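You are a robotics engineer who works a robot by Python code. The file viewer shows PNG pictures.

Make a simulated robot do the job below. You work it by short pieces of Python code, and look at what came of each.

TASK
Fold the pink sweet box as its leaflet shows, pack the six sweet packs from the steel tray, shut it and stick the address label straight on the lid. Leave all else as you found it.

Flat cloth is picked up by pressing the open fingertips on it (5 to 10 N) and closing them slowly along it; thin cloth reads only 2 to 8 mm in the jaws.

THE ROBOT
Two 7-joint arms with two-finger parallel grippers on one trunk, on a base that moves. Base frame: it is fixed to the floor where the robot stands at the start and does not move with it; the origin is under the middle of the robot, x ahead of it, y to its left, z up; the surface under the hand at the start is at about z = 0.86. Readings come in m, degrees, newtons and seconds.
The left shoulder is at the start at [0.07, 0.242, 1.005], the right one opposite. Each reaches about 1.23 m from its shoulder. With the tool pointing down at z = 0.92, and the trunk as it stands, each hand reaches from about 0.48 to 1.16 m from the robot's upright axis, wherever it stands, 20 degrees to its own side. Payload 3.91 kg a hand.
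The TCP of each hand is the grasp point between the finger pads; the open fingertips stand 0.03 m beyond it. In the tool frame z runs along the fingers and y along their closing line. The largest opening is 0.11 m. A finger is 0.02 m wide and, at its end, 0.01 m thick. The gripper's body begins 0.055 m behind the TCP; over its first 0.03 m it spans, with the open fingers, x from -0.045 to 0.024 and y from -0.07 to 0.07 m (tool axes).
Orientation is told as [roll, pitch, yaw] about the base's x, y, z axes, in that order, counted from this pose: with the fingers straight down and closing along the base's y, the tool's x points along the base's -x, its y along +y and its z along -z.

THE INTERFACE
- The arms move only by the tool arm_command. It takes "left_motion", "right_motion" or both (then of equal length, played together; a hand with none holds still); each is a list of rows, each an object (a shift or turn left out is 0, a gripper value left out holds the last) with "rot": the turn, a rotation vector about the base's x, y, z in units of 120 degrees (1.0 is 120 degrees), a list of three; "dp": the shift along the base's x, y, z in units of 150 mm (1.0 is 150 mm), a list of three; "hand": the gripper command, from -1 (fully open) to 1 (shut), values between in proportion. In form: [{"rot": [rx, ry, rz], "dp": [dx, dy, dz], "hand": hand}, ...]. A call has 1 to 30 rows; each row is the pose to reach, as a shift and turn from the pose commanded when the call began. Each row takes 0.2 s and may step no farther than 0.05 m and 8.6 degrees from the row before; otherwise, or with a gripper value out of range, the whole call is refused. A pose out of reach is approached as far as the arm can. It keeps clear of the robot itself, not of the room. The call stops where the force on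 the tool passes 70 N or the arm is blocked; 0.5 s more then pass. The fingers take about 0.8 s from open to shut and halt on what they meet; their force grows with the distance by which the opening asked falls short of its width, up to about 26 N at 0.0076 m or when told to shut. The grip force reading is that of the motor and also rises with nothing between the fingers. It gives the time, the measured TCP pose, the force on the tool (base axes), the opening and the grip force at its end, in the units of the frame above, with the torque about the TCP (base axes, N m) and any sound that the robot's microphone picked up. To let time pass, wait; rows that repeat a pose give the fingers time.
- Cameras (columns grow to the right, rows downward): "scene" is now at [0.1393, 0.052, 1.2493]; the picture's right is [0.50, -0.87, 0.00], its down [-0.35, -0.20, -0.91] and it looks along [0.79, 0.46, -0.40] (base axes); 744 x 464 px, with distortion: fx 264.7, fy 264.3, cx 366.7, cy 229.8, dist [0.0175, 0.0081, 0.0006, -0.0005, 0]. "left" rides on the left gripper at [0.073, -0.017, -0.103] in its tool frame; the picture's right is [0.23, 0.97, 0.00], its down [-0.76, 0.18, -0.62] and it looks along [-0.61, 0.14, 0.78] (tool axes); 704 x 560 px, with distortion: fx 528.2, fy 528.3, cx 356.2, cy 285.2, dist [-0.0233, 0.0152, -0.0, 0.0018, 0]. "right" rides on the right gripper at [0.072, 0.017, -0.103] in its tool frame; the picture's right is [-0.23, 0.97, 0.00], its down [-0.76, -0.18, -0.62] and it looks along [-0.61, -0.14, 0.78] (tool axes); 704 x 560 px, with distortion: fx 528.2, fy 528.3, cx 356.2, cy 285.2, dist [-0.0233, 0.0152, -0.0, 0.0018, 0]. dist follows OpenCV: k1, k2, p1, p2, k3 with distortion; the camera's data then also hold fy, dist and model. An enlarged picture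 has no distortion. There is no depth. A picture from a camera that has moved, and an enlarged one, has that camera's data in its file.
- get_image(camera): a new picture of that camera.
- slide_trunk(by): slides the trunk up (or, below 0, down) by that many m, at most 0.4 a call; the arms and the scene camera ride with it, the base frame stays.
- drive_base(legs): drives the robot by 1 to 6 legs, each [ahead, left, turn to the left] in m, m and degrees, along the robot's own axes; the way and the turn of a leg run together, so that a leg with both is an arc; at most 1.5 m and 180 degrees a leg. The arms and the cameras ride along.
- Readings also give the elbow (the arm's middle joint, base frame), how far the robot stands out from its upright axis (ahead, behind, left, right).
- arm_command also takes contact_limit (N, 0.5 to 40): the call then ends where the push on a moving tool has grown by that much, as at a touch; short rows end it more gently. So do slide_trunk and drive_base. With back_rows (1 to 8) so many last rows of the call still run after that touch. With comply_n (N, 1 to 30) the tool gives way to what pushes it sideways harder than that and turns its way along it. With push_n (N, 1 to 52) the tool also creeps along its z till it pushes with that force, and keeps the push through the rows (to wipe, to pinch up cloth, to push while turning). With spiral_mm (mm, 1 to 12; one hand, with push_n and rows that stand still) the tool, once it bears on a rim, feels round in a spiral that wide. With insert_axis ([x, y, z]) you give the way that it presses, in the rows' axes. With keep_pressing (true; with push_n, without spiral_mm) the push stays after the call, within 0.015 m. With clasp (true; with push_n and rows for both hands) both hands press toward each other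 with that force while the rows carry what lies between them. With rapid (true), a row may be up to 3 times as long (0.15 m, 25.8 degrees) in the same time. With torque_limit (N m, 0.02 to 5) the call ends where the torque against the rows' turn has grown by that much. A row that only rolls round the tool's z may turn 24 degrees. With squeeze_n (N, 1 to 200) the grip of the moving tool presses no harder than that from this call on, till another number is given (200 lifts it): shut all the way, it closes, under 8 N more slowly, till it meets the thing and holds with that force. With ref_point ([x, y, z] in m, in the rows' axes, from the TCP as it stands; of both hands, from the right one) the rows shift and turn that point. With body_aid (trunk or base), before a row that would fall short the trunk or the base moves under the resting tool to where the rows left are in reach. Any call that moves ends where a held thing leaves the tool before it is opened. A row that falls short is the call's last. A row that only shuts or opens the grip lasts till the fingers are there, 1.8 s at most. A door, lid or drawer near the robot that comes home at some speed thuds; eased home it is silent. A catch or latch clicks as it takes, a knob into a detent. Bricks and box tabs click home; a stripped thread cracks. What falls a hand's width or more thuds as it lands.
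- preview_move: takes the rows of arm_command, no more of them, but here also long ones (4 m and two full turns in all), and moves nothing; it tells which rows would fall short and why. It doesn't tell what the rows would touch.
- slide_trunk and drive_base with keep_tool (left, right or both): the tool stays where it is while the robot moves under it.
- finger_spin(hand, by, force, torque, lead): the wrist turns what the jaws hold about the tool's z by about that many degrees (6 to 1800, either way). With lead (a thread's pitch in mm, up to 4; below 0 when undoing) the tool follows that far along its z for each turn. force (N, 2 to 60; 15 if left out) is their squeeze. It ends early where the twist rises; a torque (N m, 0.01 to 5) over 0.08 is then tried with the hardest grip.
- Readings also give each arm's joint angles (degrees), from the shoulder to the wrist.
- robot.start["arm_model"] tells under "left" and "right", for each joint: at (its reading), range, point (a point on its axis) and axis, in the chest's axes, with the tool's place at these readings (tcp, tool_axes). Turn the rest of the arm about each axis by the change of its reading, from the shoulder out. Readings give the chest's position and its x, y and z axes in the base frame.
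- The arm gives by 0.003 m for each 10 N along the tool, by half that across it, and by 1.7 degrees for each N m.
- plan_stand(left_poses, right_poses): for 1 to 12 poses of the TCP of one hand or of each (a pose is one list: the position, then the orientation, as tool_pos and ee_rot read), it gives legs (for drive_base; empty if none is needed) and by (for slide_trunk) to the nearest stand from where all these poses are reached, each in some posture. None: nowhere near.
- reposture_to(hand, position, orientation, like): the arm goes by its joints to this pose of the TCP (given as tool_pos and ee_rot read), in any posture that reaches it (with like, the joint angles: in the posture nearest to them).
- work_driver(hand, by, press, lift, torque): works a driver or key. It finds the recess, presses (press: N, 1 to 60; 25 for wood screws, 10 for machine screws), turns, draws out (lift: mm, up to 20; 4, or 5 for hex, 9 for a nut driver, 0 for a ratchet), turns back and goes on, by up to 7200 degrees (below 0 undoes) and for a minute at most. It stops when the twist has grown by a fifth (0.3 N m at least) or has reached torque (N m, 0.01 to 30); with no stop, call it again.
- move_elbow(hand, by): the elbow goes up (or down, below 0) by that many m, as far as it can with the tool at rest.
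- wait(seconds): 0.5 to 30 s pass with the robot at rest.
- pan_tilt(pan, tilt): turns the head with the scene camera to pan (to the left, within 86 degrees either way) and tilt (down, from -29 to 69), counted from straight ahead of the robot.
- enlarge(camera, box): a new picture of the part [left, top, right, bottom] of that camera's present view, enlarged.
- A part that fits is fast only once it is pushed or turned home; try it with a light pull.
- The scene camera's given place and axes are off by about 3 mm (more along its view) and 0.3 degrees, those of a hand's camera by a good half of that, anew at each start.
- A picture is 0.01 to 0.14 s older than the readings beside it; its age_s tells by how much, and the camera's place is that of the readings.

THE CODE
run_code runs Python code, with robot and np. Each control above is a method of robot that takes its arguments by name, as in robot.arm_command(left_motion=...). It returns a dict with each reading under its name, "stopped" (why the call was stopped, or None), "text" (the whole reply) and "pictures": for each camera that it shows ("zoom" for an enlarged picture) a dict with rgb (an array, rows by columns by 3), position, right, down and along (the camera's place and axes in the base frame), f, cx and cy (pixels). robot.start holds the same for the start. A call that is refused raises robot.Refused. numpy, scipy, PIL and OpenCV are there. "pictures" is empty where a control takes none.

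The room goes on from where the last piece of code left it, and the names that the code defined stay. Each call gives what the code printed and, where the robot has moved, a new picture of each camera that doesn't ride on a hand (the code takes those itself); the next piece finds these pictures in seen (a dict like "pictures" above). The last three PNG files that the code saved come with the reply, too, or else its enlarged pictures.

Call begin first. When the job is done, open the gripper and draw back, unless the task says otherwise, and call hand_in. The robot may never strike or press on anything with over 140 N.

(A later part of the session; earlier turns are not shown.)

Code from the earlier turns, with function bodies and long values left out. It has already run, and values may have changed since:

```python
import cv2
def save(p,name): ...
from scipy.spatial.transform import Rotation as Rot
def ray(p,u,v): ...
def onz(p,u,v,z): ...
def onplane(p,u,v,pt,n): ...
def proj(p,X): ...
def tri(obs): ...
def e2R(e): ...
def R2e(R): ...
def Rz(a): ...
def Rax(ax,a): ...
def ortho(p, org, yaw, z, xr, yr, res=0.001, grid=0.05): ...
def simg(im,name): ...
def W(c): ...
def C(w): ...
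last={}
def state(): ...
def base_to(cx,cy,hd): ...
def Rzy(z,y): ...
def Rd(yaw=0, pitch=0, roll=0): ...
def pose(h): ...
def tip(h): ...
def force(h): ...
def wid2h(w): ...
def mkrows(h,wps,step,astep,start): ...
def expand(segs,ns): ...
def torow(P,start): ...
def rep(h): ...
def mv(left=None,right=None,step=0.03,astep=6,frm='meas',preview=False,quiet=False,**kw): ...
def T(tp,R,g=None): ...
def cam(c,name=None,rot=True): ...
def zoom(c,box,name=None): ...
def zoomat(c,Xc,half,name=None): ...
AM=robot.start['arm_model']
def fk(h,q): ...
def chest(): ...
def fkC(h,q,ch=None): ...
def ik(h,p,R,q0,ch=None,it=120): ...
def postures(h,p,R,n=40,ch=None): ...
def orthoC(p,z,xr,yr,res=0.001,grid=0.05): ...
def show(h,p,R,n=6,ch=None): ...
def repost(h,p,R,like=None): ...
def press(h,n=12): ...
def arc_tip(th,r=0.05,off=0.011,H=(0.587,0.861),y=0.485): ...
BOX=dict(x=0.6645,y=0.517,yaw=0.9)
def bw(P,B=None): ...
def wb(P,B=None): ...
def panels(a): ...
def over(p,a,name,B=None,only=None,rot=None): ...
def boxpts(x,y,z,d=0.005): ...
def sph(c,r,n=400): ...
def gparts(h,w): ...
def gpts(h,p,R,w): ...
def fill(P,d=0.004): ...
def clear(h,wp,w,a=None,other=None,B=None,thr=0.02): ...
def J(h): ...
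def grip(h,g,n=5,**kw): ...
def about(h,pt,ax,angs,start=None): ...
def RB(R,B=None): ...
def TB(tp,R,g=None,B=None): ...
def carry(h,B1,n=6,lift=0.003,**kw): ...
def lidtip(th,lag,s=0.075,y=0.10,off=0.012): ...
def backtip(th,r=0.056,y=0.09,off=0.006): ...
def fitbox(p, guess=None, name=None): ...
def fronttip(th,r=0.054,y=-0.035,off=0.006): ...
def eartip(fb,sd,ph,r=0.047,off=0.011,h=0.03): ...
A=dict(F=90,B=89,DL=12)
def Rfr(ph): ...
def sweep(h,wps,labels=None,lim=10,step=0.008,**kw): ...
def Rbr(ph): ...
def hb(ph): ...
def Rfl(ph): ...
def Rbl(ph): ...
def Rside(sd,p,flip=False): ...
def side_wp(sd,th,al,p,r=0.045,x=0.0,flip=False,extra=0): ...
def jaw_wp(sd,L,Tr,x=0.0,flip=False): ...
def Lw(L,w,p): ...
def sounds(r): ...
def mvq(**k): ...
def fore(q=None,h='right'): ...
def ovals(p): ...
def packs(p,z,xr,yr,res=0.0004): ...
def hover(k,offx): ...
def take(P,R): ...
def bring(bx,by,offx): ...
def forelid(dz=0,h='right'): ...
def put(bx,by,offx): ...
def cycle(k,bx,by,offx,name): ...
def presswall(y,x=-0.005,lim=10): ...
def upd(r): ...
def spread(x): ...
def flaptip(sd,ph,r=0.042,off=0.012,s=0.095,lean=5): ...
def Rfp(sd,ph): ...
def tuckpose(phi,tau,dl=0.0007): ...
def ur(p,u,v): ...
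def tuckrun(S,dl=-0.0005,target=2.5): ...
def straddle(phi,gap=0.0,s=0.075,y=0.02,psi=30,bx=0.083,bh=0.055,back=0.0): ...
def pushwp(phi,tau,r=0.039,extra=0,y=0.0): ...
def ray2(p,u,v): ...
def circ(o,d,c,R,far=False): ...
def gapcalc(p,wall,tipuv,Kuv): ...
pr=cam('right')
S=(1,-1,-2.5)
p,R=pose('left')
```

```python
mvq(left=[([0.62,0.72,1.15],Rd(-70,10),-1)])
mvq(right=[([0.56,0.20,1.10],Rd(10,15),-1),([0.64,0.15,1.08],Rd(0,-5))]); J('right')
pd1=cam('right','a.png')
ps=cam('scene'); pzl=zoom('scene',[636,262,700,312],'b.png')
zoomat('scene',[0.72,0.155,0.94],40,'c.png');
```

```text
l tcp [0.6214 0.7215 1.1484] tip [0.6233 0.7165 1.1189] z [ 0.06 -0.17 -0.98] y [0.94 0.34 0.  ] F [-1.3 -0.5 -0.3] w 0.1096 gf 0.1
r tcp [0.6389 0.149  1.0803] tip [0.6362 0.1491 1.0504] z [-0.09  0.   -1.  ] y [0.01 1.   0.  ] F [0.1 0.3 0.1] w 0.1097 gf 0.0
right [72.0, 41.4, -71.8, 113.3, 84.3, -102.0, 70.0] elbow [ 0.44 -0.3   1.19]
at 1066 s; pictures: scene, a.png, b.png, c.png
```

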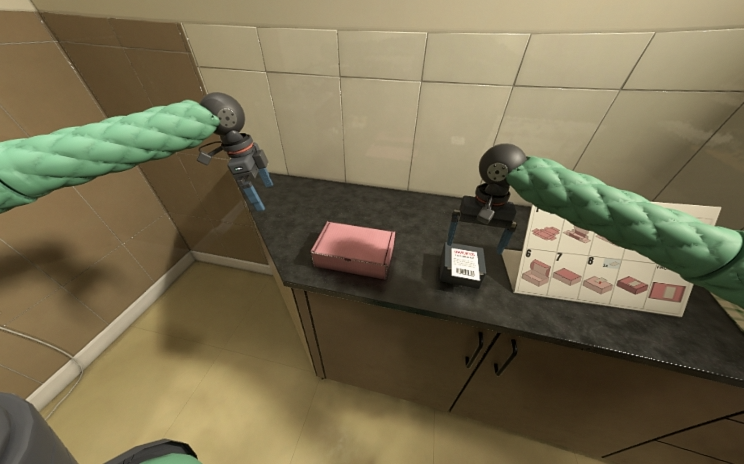

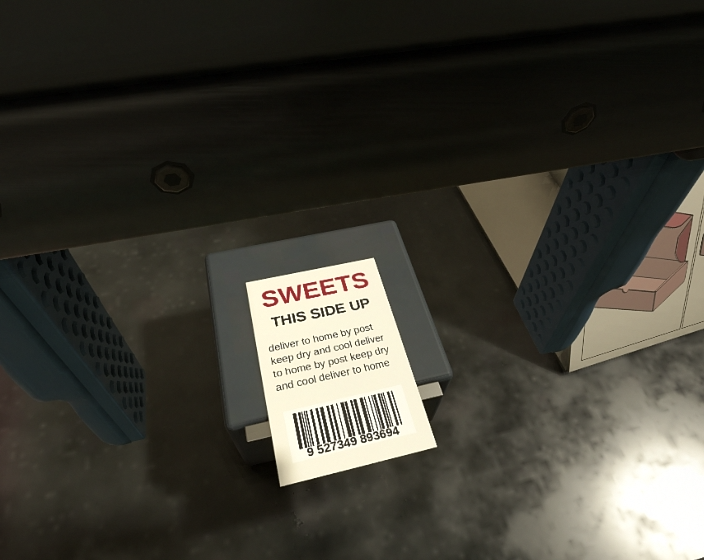

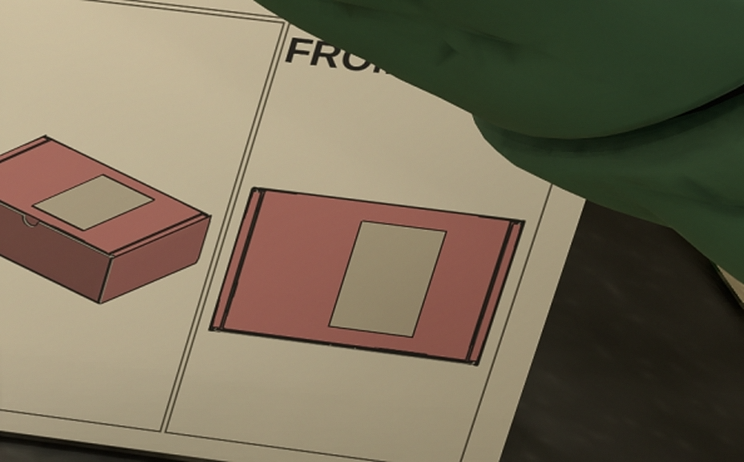

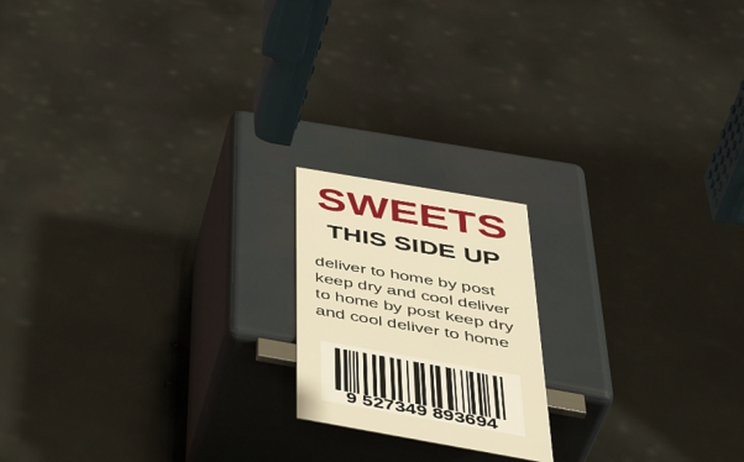

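```python
import inspect
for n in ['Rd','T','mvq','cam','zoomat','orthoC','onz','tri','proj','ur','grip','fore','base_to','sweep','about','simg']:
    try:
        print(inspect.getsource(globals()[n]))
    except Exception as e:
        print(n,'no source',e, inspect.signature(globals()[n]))
rep('right');rep('left')
ps=cam('scene','s0')
pr=cam('right','r0')
```

```text
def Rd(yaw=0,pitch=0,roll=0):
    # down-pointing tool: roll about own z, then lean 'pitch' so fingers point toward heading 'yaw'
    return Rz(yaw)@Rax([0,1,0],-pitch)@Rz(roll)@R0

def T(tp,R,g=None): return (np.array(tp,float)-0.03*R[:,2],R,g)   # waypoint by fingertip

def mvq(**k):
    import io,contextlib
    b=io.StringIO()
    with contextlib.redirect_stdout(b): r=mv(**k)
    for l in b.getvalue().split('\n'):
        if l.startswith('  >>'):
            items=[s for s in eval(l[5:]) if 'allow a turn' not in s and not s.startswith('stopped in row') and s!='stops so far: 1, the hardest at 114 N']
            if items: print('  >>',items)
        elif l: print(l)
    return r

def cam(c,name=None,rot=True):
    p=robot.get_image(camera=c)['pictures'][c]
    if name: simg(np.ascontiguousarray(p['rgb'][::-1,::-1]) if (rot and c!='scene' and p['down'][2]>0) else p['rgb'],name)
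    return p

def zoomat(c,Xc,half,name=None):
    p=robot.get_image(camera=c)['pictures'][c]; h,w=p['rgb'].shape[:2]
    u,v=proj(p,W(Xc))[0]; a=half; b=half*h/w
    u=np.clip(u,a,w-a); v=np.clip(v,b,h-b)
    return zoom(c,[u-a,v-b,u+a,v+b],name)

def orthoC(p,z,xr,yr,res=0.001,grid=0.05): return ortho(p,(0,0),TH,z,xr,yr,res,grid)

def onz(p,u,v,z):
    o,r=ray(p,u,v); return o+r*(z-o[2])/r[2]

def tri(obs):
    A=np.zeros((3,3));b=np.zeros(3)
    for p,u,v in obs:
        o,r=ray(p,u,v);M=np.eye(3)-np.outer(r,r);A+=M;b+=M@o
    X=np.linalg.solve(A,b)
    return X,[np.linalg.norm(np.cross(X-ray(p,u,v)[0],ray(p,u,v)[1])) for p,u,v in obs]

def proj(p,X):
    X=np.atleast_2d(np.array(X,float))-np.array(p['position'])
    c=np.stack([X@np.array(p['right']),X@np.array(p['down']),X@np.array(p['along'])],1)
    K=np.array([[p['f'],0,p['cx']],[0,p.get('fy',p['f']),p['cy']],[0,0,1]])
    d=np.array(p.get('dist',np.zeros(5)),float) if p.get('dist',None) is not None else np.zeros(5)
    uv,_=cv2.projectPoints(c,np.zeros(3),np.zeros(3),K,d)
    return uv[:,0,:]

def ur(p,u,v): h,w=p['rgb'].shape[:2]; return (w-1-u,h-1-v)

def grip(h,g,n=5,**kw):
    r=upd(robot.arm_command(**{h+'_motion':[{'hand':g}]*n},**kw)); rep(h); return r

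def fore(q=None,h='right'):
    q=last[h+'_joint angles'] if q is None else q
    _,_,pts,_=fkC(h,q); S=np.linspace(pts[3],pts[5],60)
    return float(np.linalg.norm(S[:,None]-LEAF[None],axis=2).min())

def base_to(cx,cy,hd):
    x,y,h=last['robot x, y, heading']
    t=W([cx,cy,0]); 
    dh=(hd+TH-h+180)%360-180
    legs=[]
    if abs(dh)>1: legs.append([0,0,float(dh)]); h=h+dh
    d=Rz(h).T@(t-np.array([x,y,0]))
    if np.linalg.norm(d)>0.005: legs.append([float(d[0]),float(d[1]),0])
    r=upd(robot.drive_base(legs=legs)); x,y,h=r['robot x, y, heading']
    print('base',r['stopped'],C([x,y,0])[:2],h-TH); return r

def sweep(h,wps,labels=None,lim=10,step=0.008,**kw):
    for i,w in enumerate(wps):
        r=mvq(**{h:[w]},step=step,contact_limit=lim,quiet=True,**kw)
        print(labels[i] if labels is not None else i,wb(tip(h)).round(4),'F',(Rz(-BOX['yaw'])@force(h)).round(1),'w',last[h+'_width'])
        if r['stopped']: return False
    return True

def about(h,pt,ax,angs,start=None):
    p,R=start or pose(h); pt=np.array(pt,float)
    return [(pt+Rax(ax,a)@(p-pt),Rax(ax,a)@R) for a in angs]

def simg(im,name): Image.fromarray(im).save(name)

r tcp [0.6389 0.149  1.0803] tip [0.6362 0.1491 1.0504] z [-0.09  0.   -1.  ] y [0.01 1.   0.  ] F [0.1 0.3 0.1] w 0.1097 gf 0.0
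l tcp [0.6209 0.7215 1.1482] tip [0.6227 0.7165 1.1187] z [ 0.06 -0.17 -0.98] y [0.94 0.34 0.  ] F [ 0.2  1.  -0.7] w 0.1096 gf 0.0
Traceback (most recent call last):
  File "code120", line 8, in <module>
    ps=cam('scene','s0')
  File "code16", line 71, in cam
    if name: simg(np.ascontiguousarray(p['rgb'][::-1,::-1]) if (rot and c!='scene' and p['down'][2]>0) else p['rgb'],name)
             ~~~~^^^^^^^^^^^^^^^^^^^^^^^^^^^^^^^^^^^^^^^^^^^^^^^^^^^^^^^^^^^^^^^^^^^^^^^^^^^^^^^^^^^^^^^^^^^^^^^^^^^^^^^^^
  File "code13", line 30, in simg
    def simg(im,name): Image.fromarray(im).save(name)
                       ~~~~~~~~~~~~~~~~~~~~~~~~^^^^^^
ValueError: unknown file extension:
at 1066 s; pictures: none, as the robot has not moved
```

```python
ps=cam('scene','s0.png')
pr=cam('right','r0.png')
simg(pzl['rgb'],'leaf.png')
```

```text
at 1066 s; pictures: s0.png, r0.png, leaf.png
```

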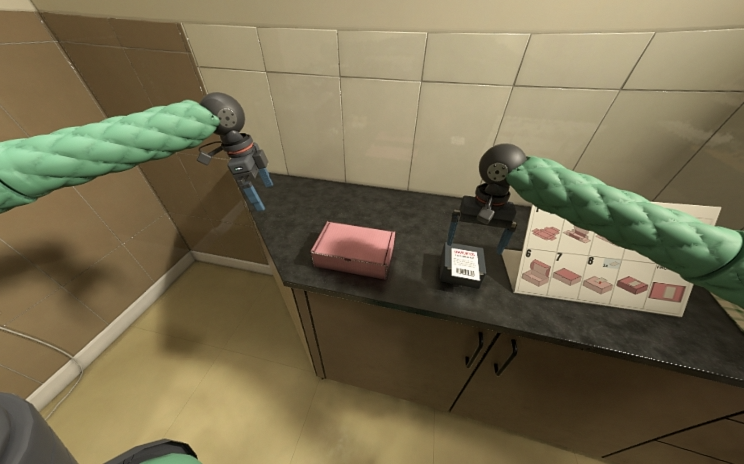

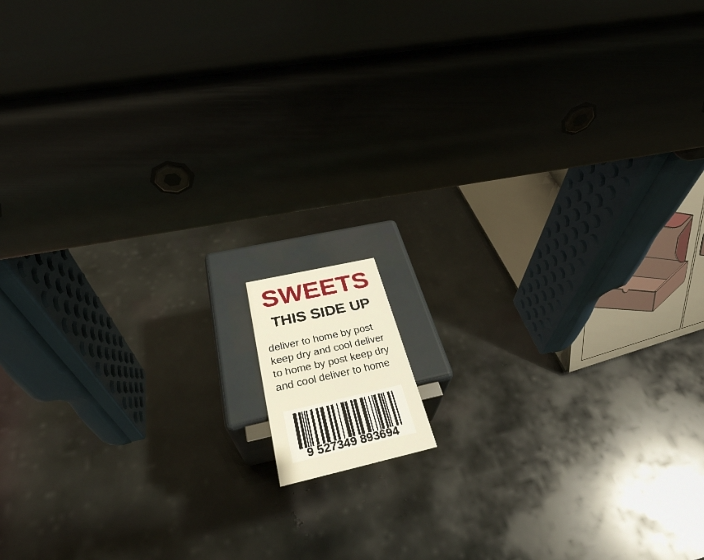

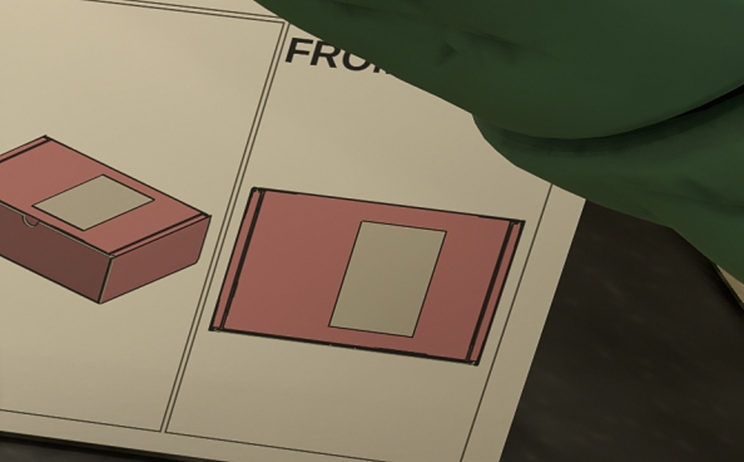

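```python
src=np.float32([(253,187),(524,221),(477,365),(209,330)])
dst=np.float32([(0.081,0.123),(0.081,-0.123),(-0.081,-0.123),(-0.081,0.123)])
Hh=cv2.getPerspectiveTransform(src,dst)
L=cv2.perspectiveTransform(np.float32([[(362,221),(446,231),(413,337),(329,326)]]),Hh)[0]
print(L,L.mean(0))
pA=zoom('right',[704-500,560-520,704-170,560-200],'za.png')
pA0=cam('right')
r=mvq(right=[(np.array([0.62,0.235,1.06]),Rd(0,-5),None)])
pB0=cam('right','rb.png')
pB=zoomat('right',[0.69,0.155,0.945],170,'zb.png')
```

```text
[[ 0.0591  0.0179]
 [ 0.0597 -0.0582]
 [-0.0596 -0.0591]
 [-0.0595  0.0178]] [-0.0001 -0.0204]
r tcp [0.6206 0.2371 1.0618] tip [0.618  0.2369 1.0319] z [-0.09 -0.   -1.  ] y [ 0.    1.   -0.01] F [-0.5  0.4  0. ] w 0.1097 gf 0.0
at 1068 s; pictures: scene, za.png, rb.png, zb.png
```

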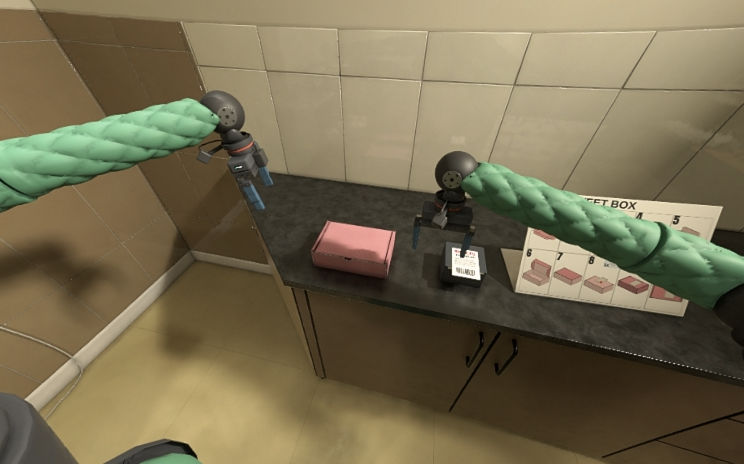

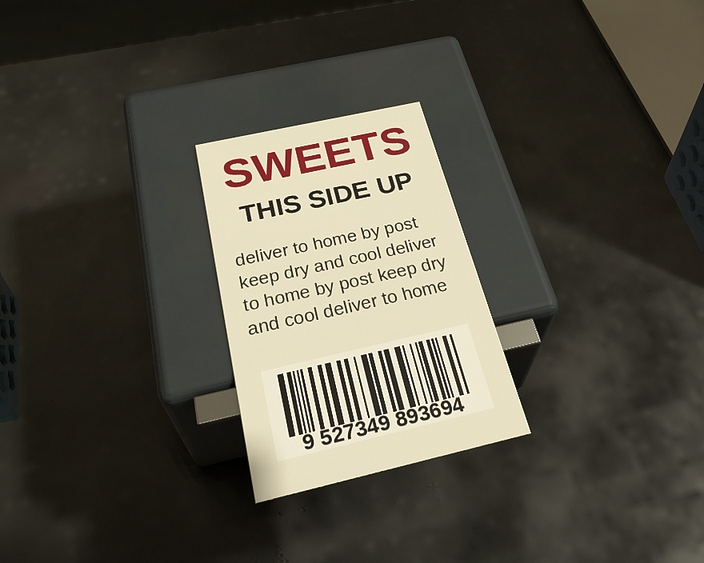

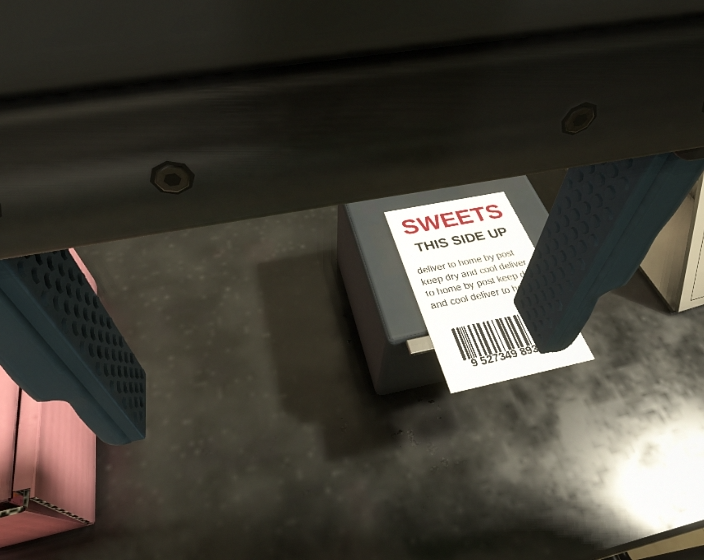

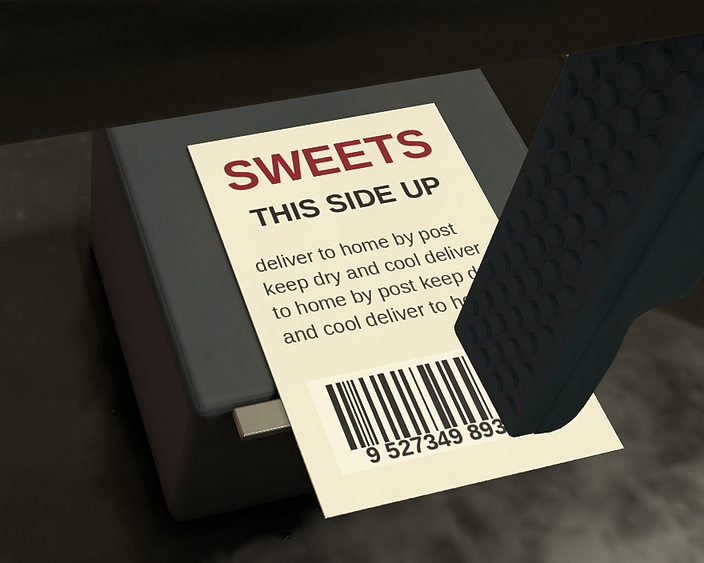

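```python
pairs={'FL':((195.5,144.5),(188,145.5)),'FR':((420,101.5),(433.5,103)),'NR':((530.5,433),(623.5,448)),'NL':((255.5,502.5),(325.5,517.5)),
'barNL':((198,424),(242,437)),'barFL':((195,396),(233,408)),'dispNLtop':((168,397),(201,410)),'dispNLbot':((200,464),(177,520))}
LB={}
for k,(a,b) in pairs.items():
    X,e=tri([(pA,*ur(pA,*a)),(pB,*ur(pB,*b))]); LB[k]=C(X); print(k,C(X).round(4),np.round(e,4))
print(np.linalg.norm(LB['FL']-LB['FR']),np.linalg.norm(LB['NL']-LB['NR']),np.linalg.norm(LB['FL']-LB['NL']),np.linalg.norm(LB['FR']-LB['NR']))
d=(LB['FL']+LB['FR']-LB['NL']-LB['NR'])/2; print(np.degrees(np.arctan2(d[1],d[0])), np.degrees(np.arcsin(d[2]/np.linalg.norm(d))))
for k,uv in {'dFL':(127,97),'dFR':(456,37),'dNR':(556,308)}.items():
    print(k,C(onz(pA,*ur(pA,*uv),LB['dispNLtop'][2])).round(4))
zoomat('scene',[0.76,-0.2,1.0],110,'leaf2.png')
```

```text
FL [0.7483 0.1798 0.9356] [0.0002 0.0002]
FR [0.7504 0.103  0.934 ] [0.0003 0.0003]
NR [0.6351 0.1024 0.9353] [0.0004 0.0004]
NL [0.6341 0.1786 0.9357] [0.0003 0.0003]
barNL [0.6584 0.1908 0.9335] [0.0004 0.0004]
barFL [0.6664 0.1906 0.9334] [0.0004 0.0004]
dispNLtop [0.6683 0.1982 0.9321] [0.0003 0.0003]
dispNLbot [0.6676 0.199  0.8613] [0.0003 0.0003]
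0.07680303915582849 0.0761431186721558 0.11425965421518505 0.11532962626345672
0.4429736007415818 -0.34845325313480685
dFL [0.7749 0.2003 0.9321]
dFR [0.7762 0.0824 0.9321]
dNR [0.6689 0.0822 0.9321]
at 1068 s; pictures: leaf2.png
```

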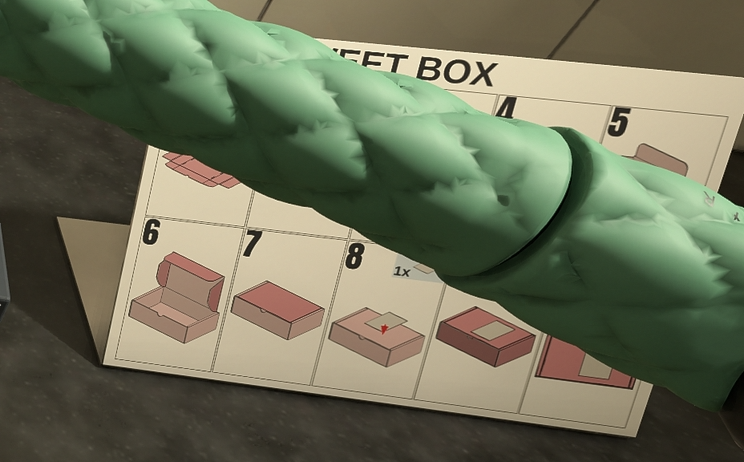

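```python
print(last); print(AM['right']['range']); print(chest())
q0=last['right_joint angles']
for roll in (90,-90):
  for tp,pit in [((0.652,0.1405,0.935),88),((0.66,0.468,0.95),80)]:
    R=Rd(0,pit,roll); w=T(tp,R)
    print('roll',roll,'x',R[:,0].round(2)); show('right',w[0],R,4)
```

```text
{'stopped': None, 'clock': 1067.7, 'left_tool_pos': [0.4405, 0.8436, 1.1479], 'left_ee_rot': [0.0, -10.2, -57.0], 'left_contact_force': [0.4, 0.1, 0.1], 'left_mean force': [-0.05, 0.12, 0.09], 'left_ft_torque': [-0.01, 0.02, 0.01], 'left_width': 0.1096, 'left_grip_force': 0.0, 'left_joint angles': [76.4, 75.1, -70.4, 114.8, 94.3, -88.2, -31.3], 'left_elbow': [-0.0523, 1.0483, 1.2814], 'right_tool_pos': [0.5494, 0.3735, 1.0618], 'right_ee_rot': [-0.3, 4.9, 13.1], 'right_contact_force': [-0.6, 0.3, 0.0], 'right_mean force': [0.08, 0.07, 0.02], 'right_ft_torque': [0.03, -0.02, 0.0], 'right_width': 0.1097, 'right_grip_force': 0.0, 'right_joint angles': [72.0, 33.4, -74.5, 112.7, 82.3, -101.8, 77.3], 'right_elbow': [0.5149, -0.1208, 1.174], 'trunk travel left (down, up)': [-0.755, 0.185], 'robot x, y, heading': [-0.1128, 0.2558, 13.4], 'stands out': [0.741, 0.27, 0.848, 0.593], 'chest position': [-0.0995, 0.2603, 1.3089], 'chest axes': [[0.9724, 0.2333, -0.0089], [-0.2334, 0.9724, -0.0029], [0.008, 0.0048, 1.0]], 'head pan, tilt': [13.9, 39.9], "right joints allow a turn about the tool's z of": [100.0, -240.0], "left joints allow a turn about the tool's z of": [140.0, -200.0], 'stopped in row 10 (left hand)': "the force on the tool changed by as much as was asked; the commanded pose now lies on the row's line, as far along as the tool got", 'left hand out of reach, approached as far as the arm can': 'row 1 (row 1: joint 4 at its end (1 is at the shoulder); short by 0.01 m and 2.0 degrees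)', 'right hand out of reach, approached as far as the arm can': "row 11 (row 11: the arm would meet the robot's body; short by 0.005 m and 2.0 degrees)", 'left_still pressing with': 20, 'right_still pressing with': 30, 'stopped in row 17 (left hand)': "the force on the tool changed by as much as was asked; the commanded pose now lies on the row's line, as far along as the tool got", 'stopped in row 2 (left hand)': "the force on the tool changed by as much as was asked; the commanded pose now lies on the row's line, as far along as the tool got", 'stopped in row 9 (right hand)': "the force on the tool changed by as much as was asked; the commanded pose now lies on the row's line, as far along as the tool got", 'stopped in row 3 (right hand)': "the force on the tool changed by as much as was asked; the commanded pose now lies on the row's line, as far along as the tool got", 'stopped in row 2 (right hand)': "the force on the tool changed by as much as was asked; the commanded pose now lies on the row's line, as far along as the tool got", 'stops so far': '1, the hardest at 114 N', 'stopped in row 1 (right hand)': 'the force on the tool passed its limit at 114 N (the readings are from after the stop); the commanded pose is now the measured one', 'heard': 'click, click', 'stopped in row 6 (right hand)': "the force on the tool changed by as much as was asked; the commanded pose now lies on the row's line, as far along as the tool got", 'stopped in row 5 (right hand)': "the force on the tool changed by as much as was asked; the commanded pose now lies on the row's line, as far along as the tool got", 'stopped in row 8 (right hand)': "the force on the tool changed by as much as was asked; the commanded pose now lies on the row's line, as far along as the tool got", 'stopped in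 row 4 (right hand)': "the force on the tool changed by as much as was asked; the commanded pose now lies on the row's line, as far along as the tool got", 'stopped in row 7 (right hand)': "the force on the tool changed by as much as was asked; the commanded pose now lies on the row's line, as far along as the tool got"}
[[-66.0, 170.0], [-23.0, 147.0], [-147.0, 147.0], [2.0, 144.0], [-164.0, 164.0], [-115.0, 115.0], [-172.0, 172.0]]
(array([-0.0369,  0.2762,  1.3089]), array([[ 1.    , -0.0034,  0.0089],
       [ 0.0033,  1.    ,  0.0028],
       [-0.0089, -0.0029,  1.    ]]))
roll 90 x [-0. -1. -0.]
right [0.622 0.14  0.936] z [ 1.    0.   -0.03] y [-0.03  0.   -1.  ]
    20 [  0.  23. -31. 124. -45. -46. -30.] [ 0.06 -0.17  0.81]
    20 [ -2.  19. -27. 124. 137.  42. 143.] [ 0.04 -0.13  0.79]
    20 [  1.  24. -32. 124. -45. -47. -30.] [ 0.06 -0.17  0.81]
    20 [ 46.  47. -88. 124. -41. -79.   7.] [ 0.32 -0.34  1.03]
roll 90 x [-0. -1. -0.]
right [0.63  0.468 0.955] z [ 0.98  0.   -0.17] y [-0.17  0.   -0.98]
    25 [ 44.  10. -81. 106. -34. -90. -11.] [ 0.4  -0.03  0.92]
    23 [ 19.   0. -56. 106. 129.  71. 148.] [0.22 0.06 0.8 ]
    22 [ 49.  11. -87. 106. -30. -93.  -6.] [ 0.44 -0.03  0.96]
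    21 [ 51.  11. -89. 106. -29. -94.  -4.] [ 0.45 -0.03  0.97]
roll -90 x [-0.  1. -0.]
right [0.622 0.14  0.936] z [ 1.    0.   -0.03] y [0.03 0.   1.  ]
    20 [ -4.  16. -25. 124. -42. -40. 140.] [ 0.03 -0.1   0.78]
    20 [ 15.  38. -51. 124. 134.  61. -13.] [ 0.16 -0.28  0.89]
    20 [ 53.  47. -96. 124. 140.  83.  11.] [ 0.34 -0.34  1.07]
    20 [ 30.  44. -68. 124. 135.  71.  -2.] [ 0.24 -0.32  0.96]
roll -90 x [-0.  1. -0.]
right [0.63  0.468 0.955] z [ 0.98  0.   -0.17] y [0.17 0.   0.98]
    25 [ 35.   8. -72. 106. 139.  84. -18.] [ 0.34 -0.01  0.87]
    24 [ 36.   8. -73. 106. 140.  85. -17.] [ 0.35 -0.01  0.88]
    19 [ 43.  10. -80. 106. 145.  90. -12.] [ 0.4  -0.03  0.92]
    17 [ 10.  -6. -48. 106. -55. -61. 140.] [0.15 0.12 0.79]
at 1068 s; pictures: none, as the robot has not moved
```

```python
wps=[(np.array([0.60,0.19,1.08]),Rd(0,20,25),None),(np.array([0.58,0.16,1.05]),Rd(0,55,60),None),(np.array([0.565,0.1405,1.0]),Rd(0,86,90),wid2h(0.03))]
mv(right=wps,preview=True)
q=np.array(last['right_joint angles'])
p0,R0_=pose('right')
from scipy.spatial.transform import Slerp
prev=(p0,R0_)
for w in wps:
    sl=Slerp([0,1],Rot.from_matrix([prev[1],w[1]]))
    for s in (0.25,0.5,0.75,1):
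        q,ok=ik('right',prev[0]+s*(w[0]-prev[0]),sl(s).as_matrix(),q)
        pts=fkC('right',q)[2]
        print(ok,q.round(),pts[3].round(2),pts[5].round(2),round(fore(q),3))
    prev=w[:2]
```

```text
every row is in reach
True [  73.   35.  -76.  115.   77. -101.   72.] [ 0.47 -0.25  1.18] [0.61 0.23 1.26] 0.276
True [ 74.  37. -77. 119.  72. -99.  67.] [ 0.47 -0.26  1.19] [0.59 0.22 1.26] 0.293
True [ 74.  39. -78. 123.  67. -97.  62.] [ 0.46 -0.28  1.19] [0.56 0.21 1.26] 0.311
True [ 75.  41. -79. 127.  61. -95.  57.] [ 0.44 -0.3   1.2 ] [0.54 0.19 1.26] 0.328
True [ 76.  42. -83. 130.  51. -94.  51.] [ 0.44 -0.31  1.21] [0.5  0.19 1.24] 0.347
True [ 76.  44. -88. 133.  40. -94.  46.] [ 0.43 -0.32  1.21] [0.47 0.18 1.22] 0.364
True [ 77.  45. -93. 136.  28. -92.  41.] [ 0.43 -0.33  1.21] [0.45 0.17 1.19] 0.381
True [ 77.  47. -98. 138.  16. -90.  36.] [ 0.41 -0.34  1.21] [0.42 0.16 1.16] 0.397
True [  77.   46. -104.  138.    5.  -92.   32.] [ 0.42 -0.33  1.21] [0.41 0.16 1.12] 0.407
True [  77.   45. -109.  138.   -7.  -95.   28.] [ 0.42 -0.33  1.2 ] [0.39 0.16 1.09] 0.415
True [  77.   45. -115.  136.  -18.  -96.   24.] [ 0.42 -0.33  1.2 ] [0.38 0.15 1.05] 0.42
True [  77.   44. -120.  135.  -29.  -98.   20.] [ 0.42 -0.32  1.2 ] [0.38 0.14 1.01] 0.42
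at 1068 s; pictures: scene
```

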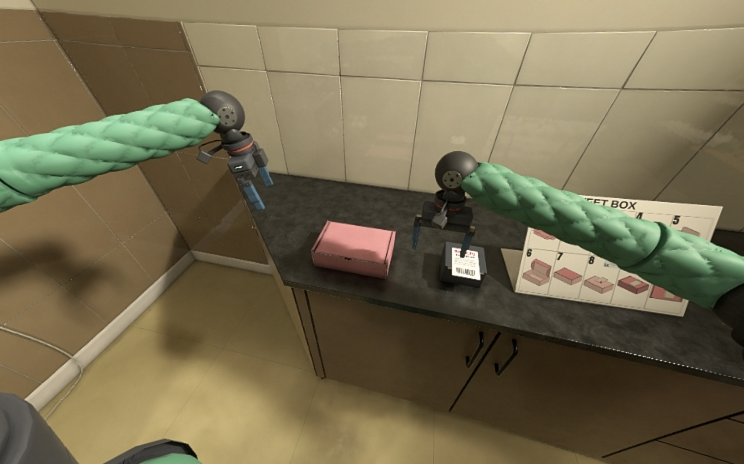

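```python
r=mvq(right=wps,step=0.025,astep=5); print(last['right_joint angles'],C(last['right_elbow']).round(2),fore())
mv(left=[(np.array([0.66,0.50,1.14]),Rd(0,0,0),None)],preview=True)
r=mvq(left=[(np.array([0.66,0.50,1.14]),Rd(0,-5,0),None)],step=0.025,astep=5); print(last['left_joint angles'],C(last['left_elbow']).round(2))
pl1=cam('left','l1.png'); pr1=cam('right','r1.png')
```

```text
r tcp [0.5638 0.1414 1.0011] tip [0.5938 0.1415 0.9989] z [ 1.    0.   -0.07] y [-0.07 -0.01 -1.  ] F [-0.2  0.4 -0.7] w 0.0298 gf 0.1
[77.0, 44.7, -120.0, 135.5, -29.3, -97.8, 19.4] [ 0.42 -0.32  1.2 ] 0.4270735550961803
every row is in reach
l tcp [0.6567 0.4993 1.1414] tip [0.6539 0.4996 1.1115] z [-0.09  0.01 -1.  ] y [-0.    1.    0.01] F [-0.  -0.6  0.3] w 0.1096 gf 0.1
[80.6, 50.0, -74.6, 112.1, 91.5, -102.7, 61.8] [0.39 0.91 1.25]
at 1078 s; pictures: scene, l1.png, r1.png
```

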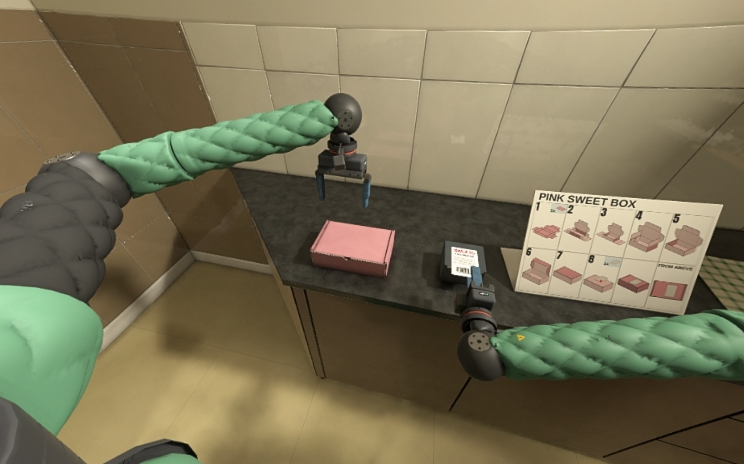

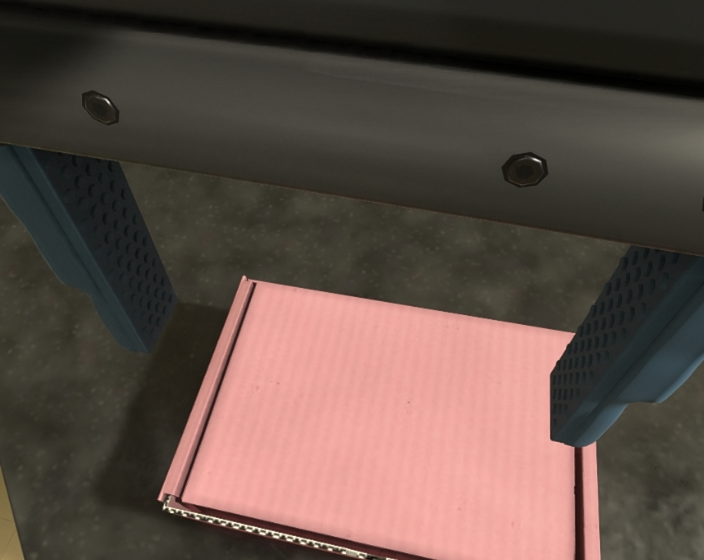

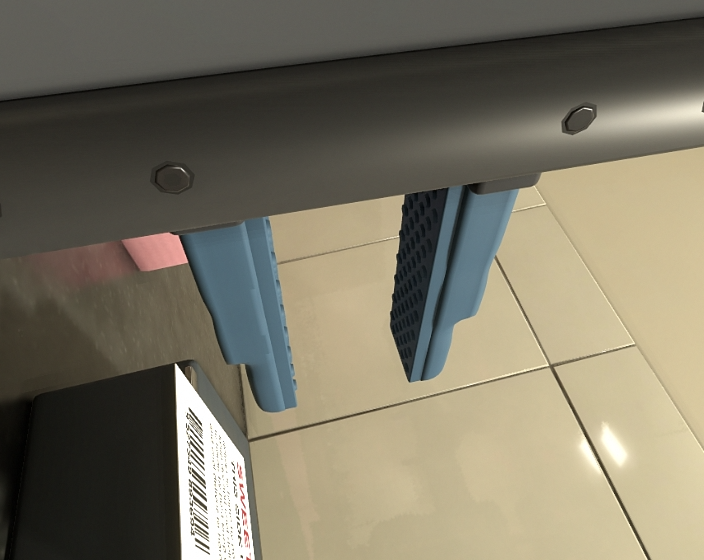

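```python
pz8=zoom('scene',[575,245,699,322],'leaf3.png')
r=mvq(left=[(np.array([0.645,0.50,1.14]),Rd(0,-13,0),None)],step=0.025,astep=5)
pl1=cam('left','l1.png')
simg(orthoC(pl1,0.931,(0.60,0.81),(0.34,0.64),0.0004,0.02),'o1.png')
```

```text
l tcp [0.6464 0.4996 1.1396] tip [0.6397 0.4996 1.1103] z [-0.22 -0.   -0.98] y [-0.  1. -0.] F [-0.2 -0.1 -0.1] w 0.1096 gf 0.0
at 1079 s; pictures: scene, leaf3.png, l1.png, o1.png
```

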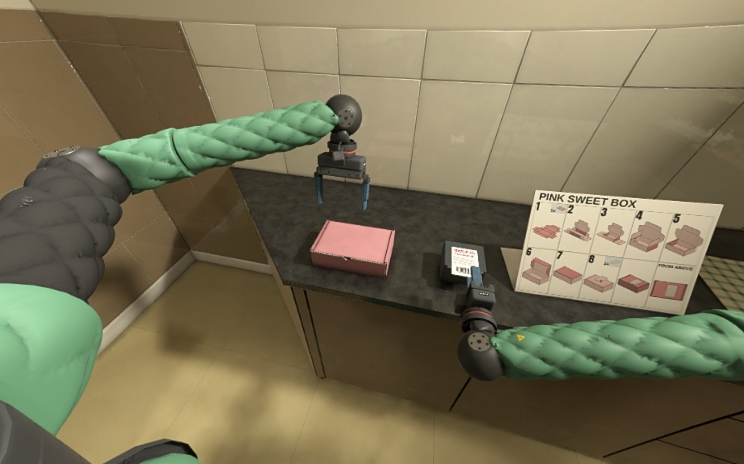

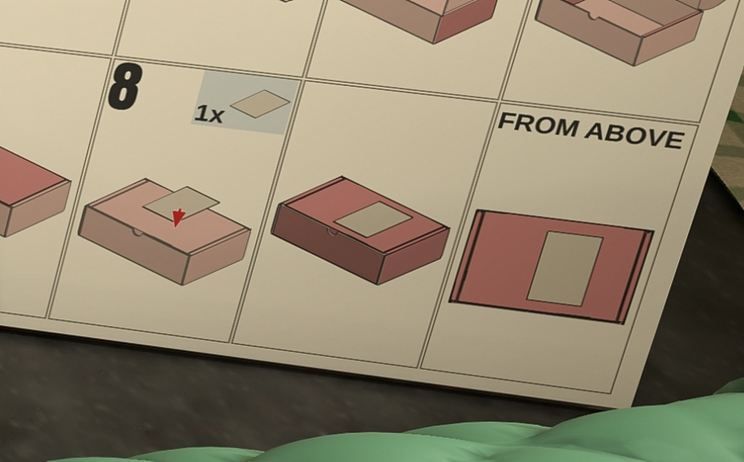

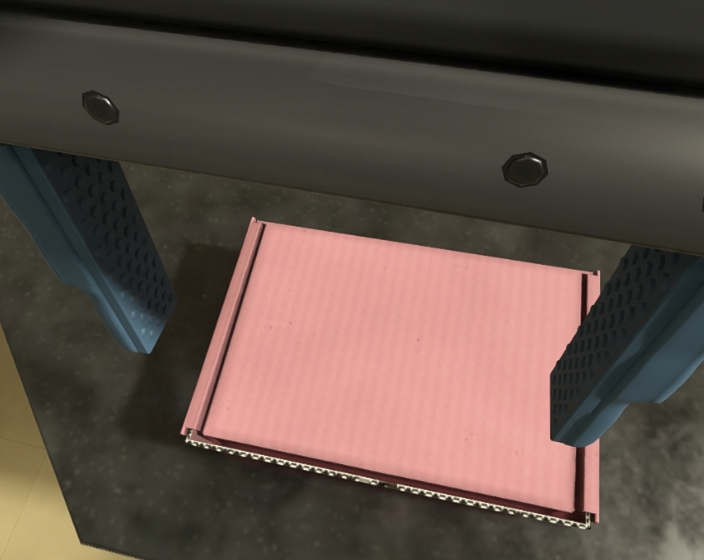

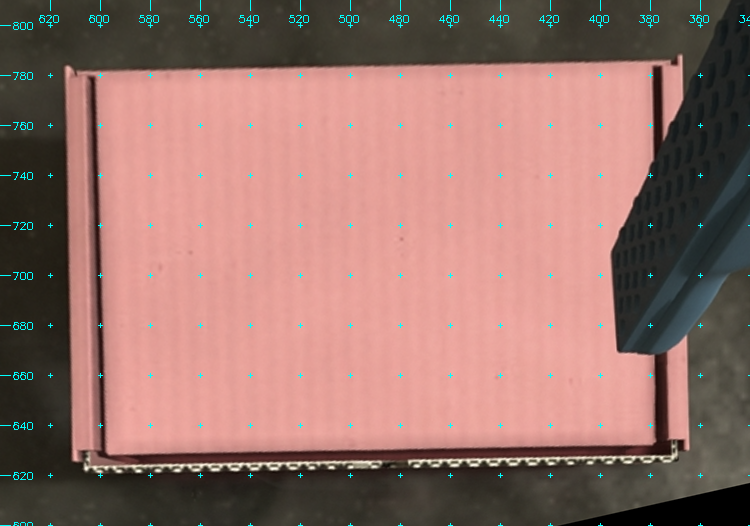

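```python
BOX.update(x=0.7065,y=0.489,yaw=1.0)
RG=Rd(0.4,87,90)
r=mvq(right=[T((0.605,0.1405,0.9355),RG,wid2h(0.024))],step=0.015,contact_limit=8)
r=mvq(right=[T((0.626,0.1405,0.9355),RG,None)],step=0.01,contact_limit=5)
print(last['right_joint angles'],C(last['right_elbow']).round(2))
pr2=cam('right','r2.png'); pz=zoomat('right',[0.645,0.1405,0.935],130,'z2.png')
print(C(pr2['position']))
```

```text
r tcp [0.5754 0.1404 0.9379] tip [0.6054 0.1407 0.9363] z [ 1.    0.01 -0.05] y [-0.05 -0.   -1.  ] F [ 1.2 -0.1 -0.9] w 0.0239 gf 0.1
r tcp [0.5961 0.1405 0.9385] tip [0.6261 0.1406 0.937 ] z [ 1.    0.   -0.05] y [-0.05  0.   -1.  ] F [ 0.1  0.2 -0.8] w 0.0239 gf 0.1
[72.2, 43.0, -119.5, 127.2, -33.9, -94.3, 22.8] [ 0.41 -0.31  1.16]
[0.4926 0.0684 0.9272]
at 1084 s; pictures: scene, r2.png, z2.png
```

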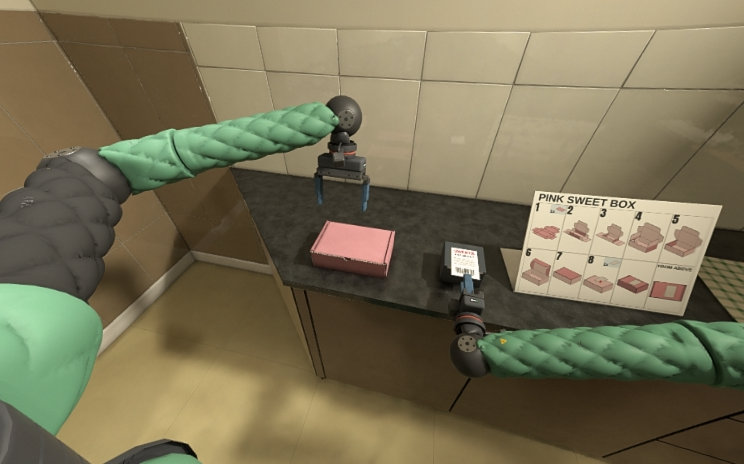

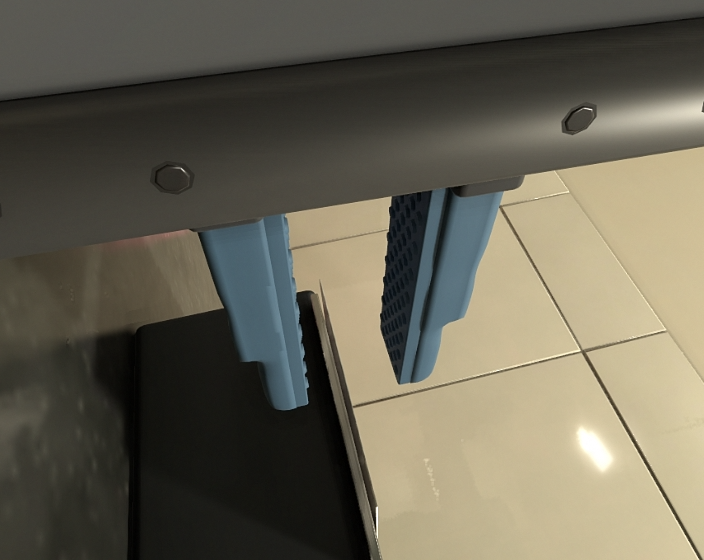

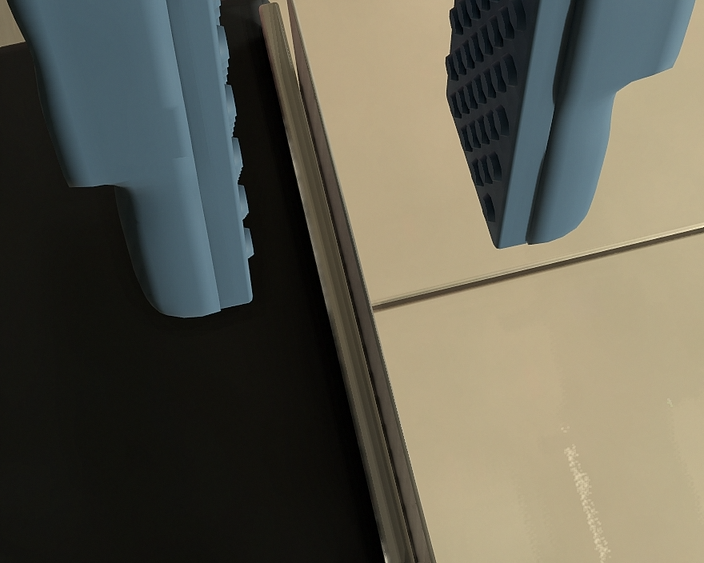

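```python
for uv in [(288,3),(374,310),(435,560)]:
    o,rr=ray(pz,*ur(pz,*uv)); o=C(o); rr=C(rr); print((o+rr*(0.6346-o[0])/rr[0]).round(4))
r=mvq(right=[T((0.650,0.1405,0.934),RG,wid2h(0.016))],step=0.006,contact_limit=4)
pz=zoomat('right',[0.645,0.1405,0.935],130,'z2.png')
zoom('scene',[425,230,505,300],'z3.png')
```

```text
[0.6346 0.1733 0.9355]
[0.6346 0.1314 0.9364]
[0.6346 0.1055 0.9361]
r tcp [0.6209 0.1409 0.9348] tip [0.6508 0.1411 0.9333] z [ 1.    0.   -0.05] y [-0.05  0.   -1.  ] F [-0.   0.7 -0.2] w 0.0158 gf 0.0
at 1085 s; pictures: scene, z2.png, z3.png
```

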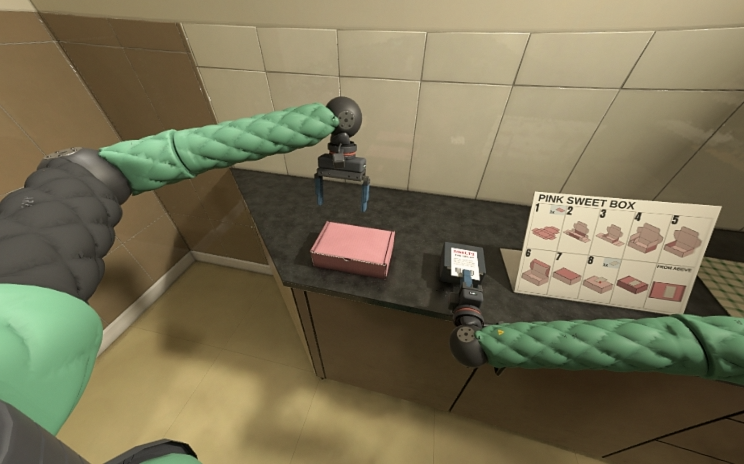

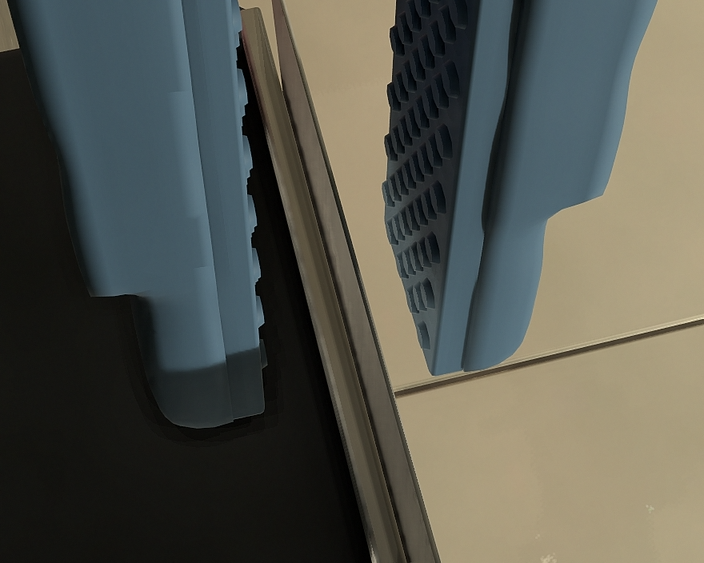

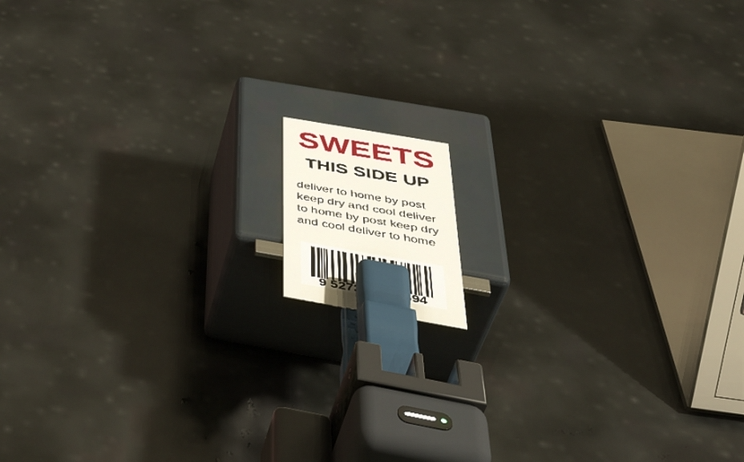

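```python
r=mvq(right=[T((0.650,0.1405,0.9357),RG,None)],step=0.002)
if abs(tip('right')[2]-0.9355)>0.001:
    r=mvq(right=[T((0.650,0.1405,0.9357+(0.9355-tip('right')[2])*0.7),RG,None)],step=0.002)
r=upd(robot.arm_command(right_motion=[{'hand':wid2h(w)} for w in (0.012,0.008,0.005,0.002)]+[{'hand':1}]*4)); rep('right')
pz=zoomat('right',[0.655,0.1405,0.935],200,'z2.png')
zoom('scene',[425,230,505,300],'z3.png')
```

```text
r tcp [0.6186 0.1409 0.9356] tip [0.6486 0.1412 0.9341] z [ 1.    0.01 -0.05] y [-0.05 -0.   -1.  ] F [1.1 0.2 0.4] w 0.0158 gf 0.1
r tcp [0.6222 0.139  0.9397] tip [0.6521 0.1391 0.9382] z [ 1.    0.   -0.05] y [-0.05 -0.   -1.  ] F [0.1 0.7 0.2] w 0.0158 gf 0.0
r tcp [0.6209 0.1392 0.9393] tip [0.6508 0.1394 0.9379] z [ 1.    0.01 -0.05] y [-0.05 -0.   -1.  ] F [ 0.1 -0.2  1.7] w 0.0002 gf 24.7
at 1088 s; pictures: scene, z2.png, z3.png
```

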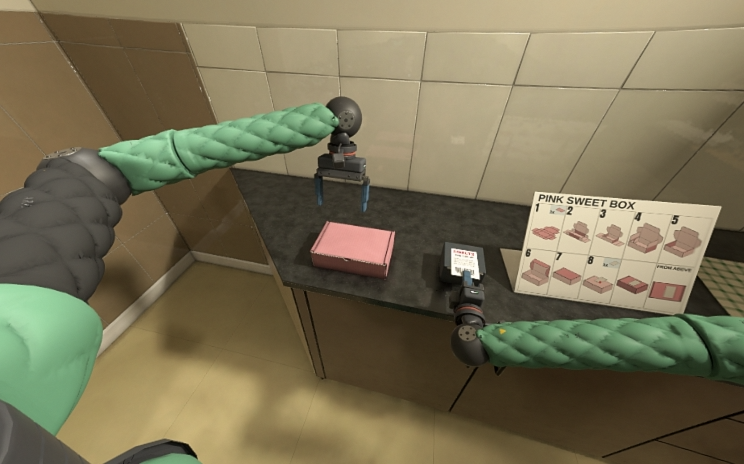

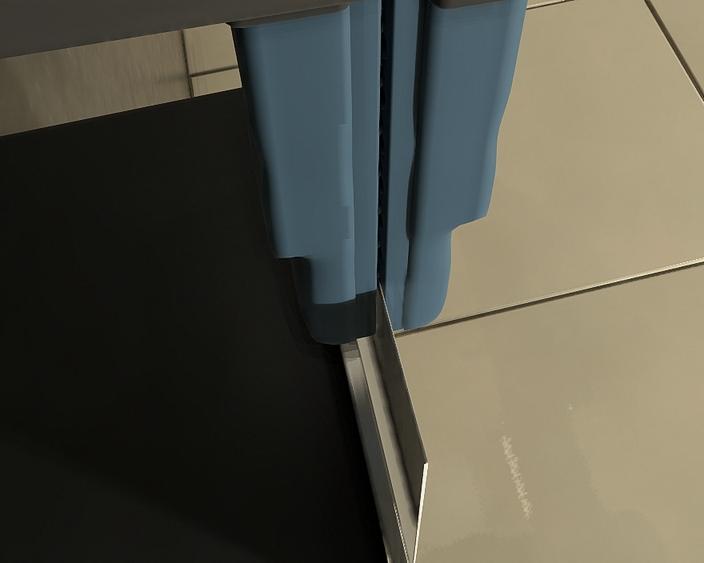

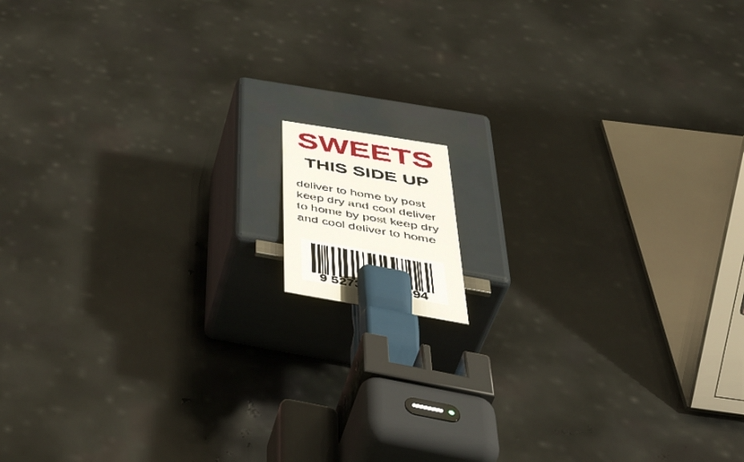

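```python
t0=tip('right')
r=mvq(right=[T(t0+np.array([-0.004,0,0.008]),RG,None)],step=0.003,contact_limit=6)
if not r['stopped']:
    r=mvq(right=[T(t0+np.array([-0.015,0,0.03]),RG,None)],step=0.005,contact_limit=6)
pz=cam('right','r2.png')
zoom('scene',[425,220,505,290],'z3.png')
```

```text
r tcp [0.6163 0.1383 0.9459] tip [0.6462 0.1385 0.9443] z [ 1.    0.01 -0.05] y [-0.05 -0.   -1.  ] F [-0.6 -0.8  0.1] w 0.0002 gf 24.4
r tcp [0.6052 0.141  0.9701] tip [0.6351 0.1413 0.9684] z [ 1.    0.01 -0.06] y [-0.06 -0.   -1.  ] F [-0.  -0.9 -0.3] w 0.0002 gf 24.0
at 1091 s; pictures: scene, r2.png, z3.png
```

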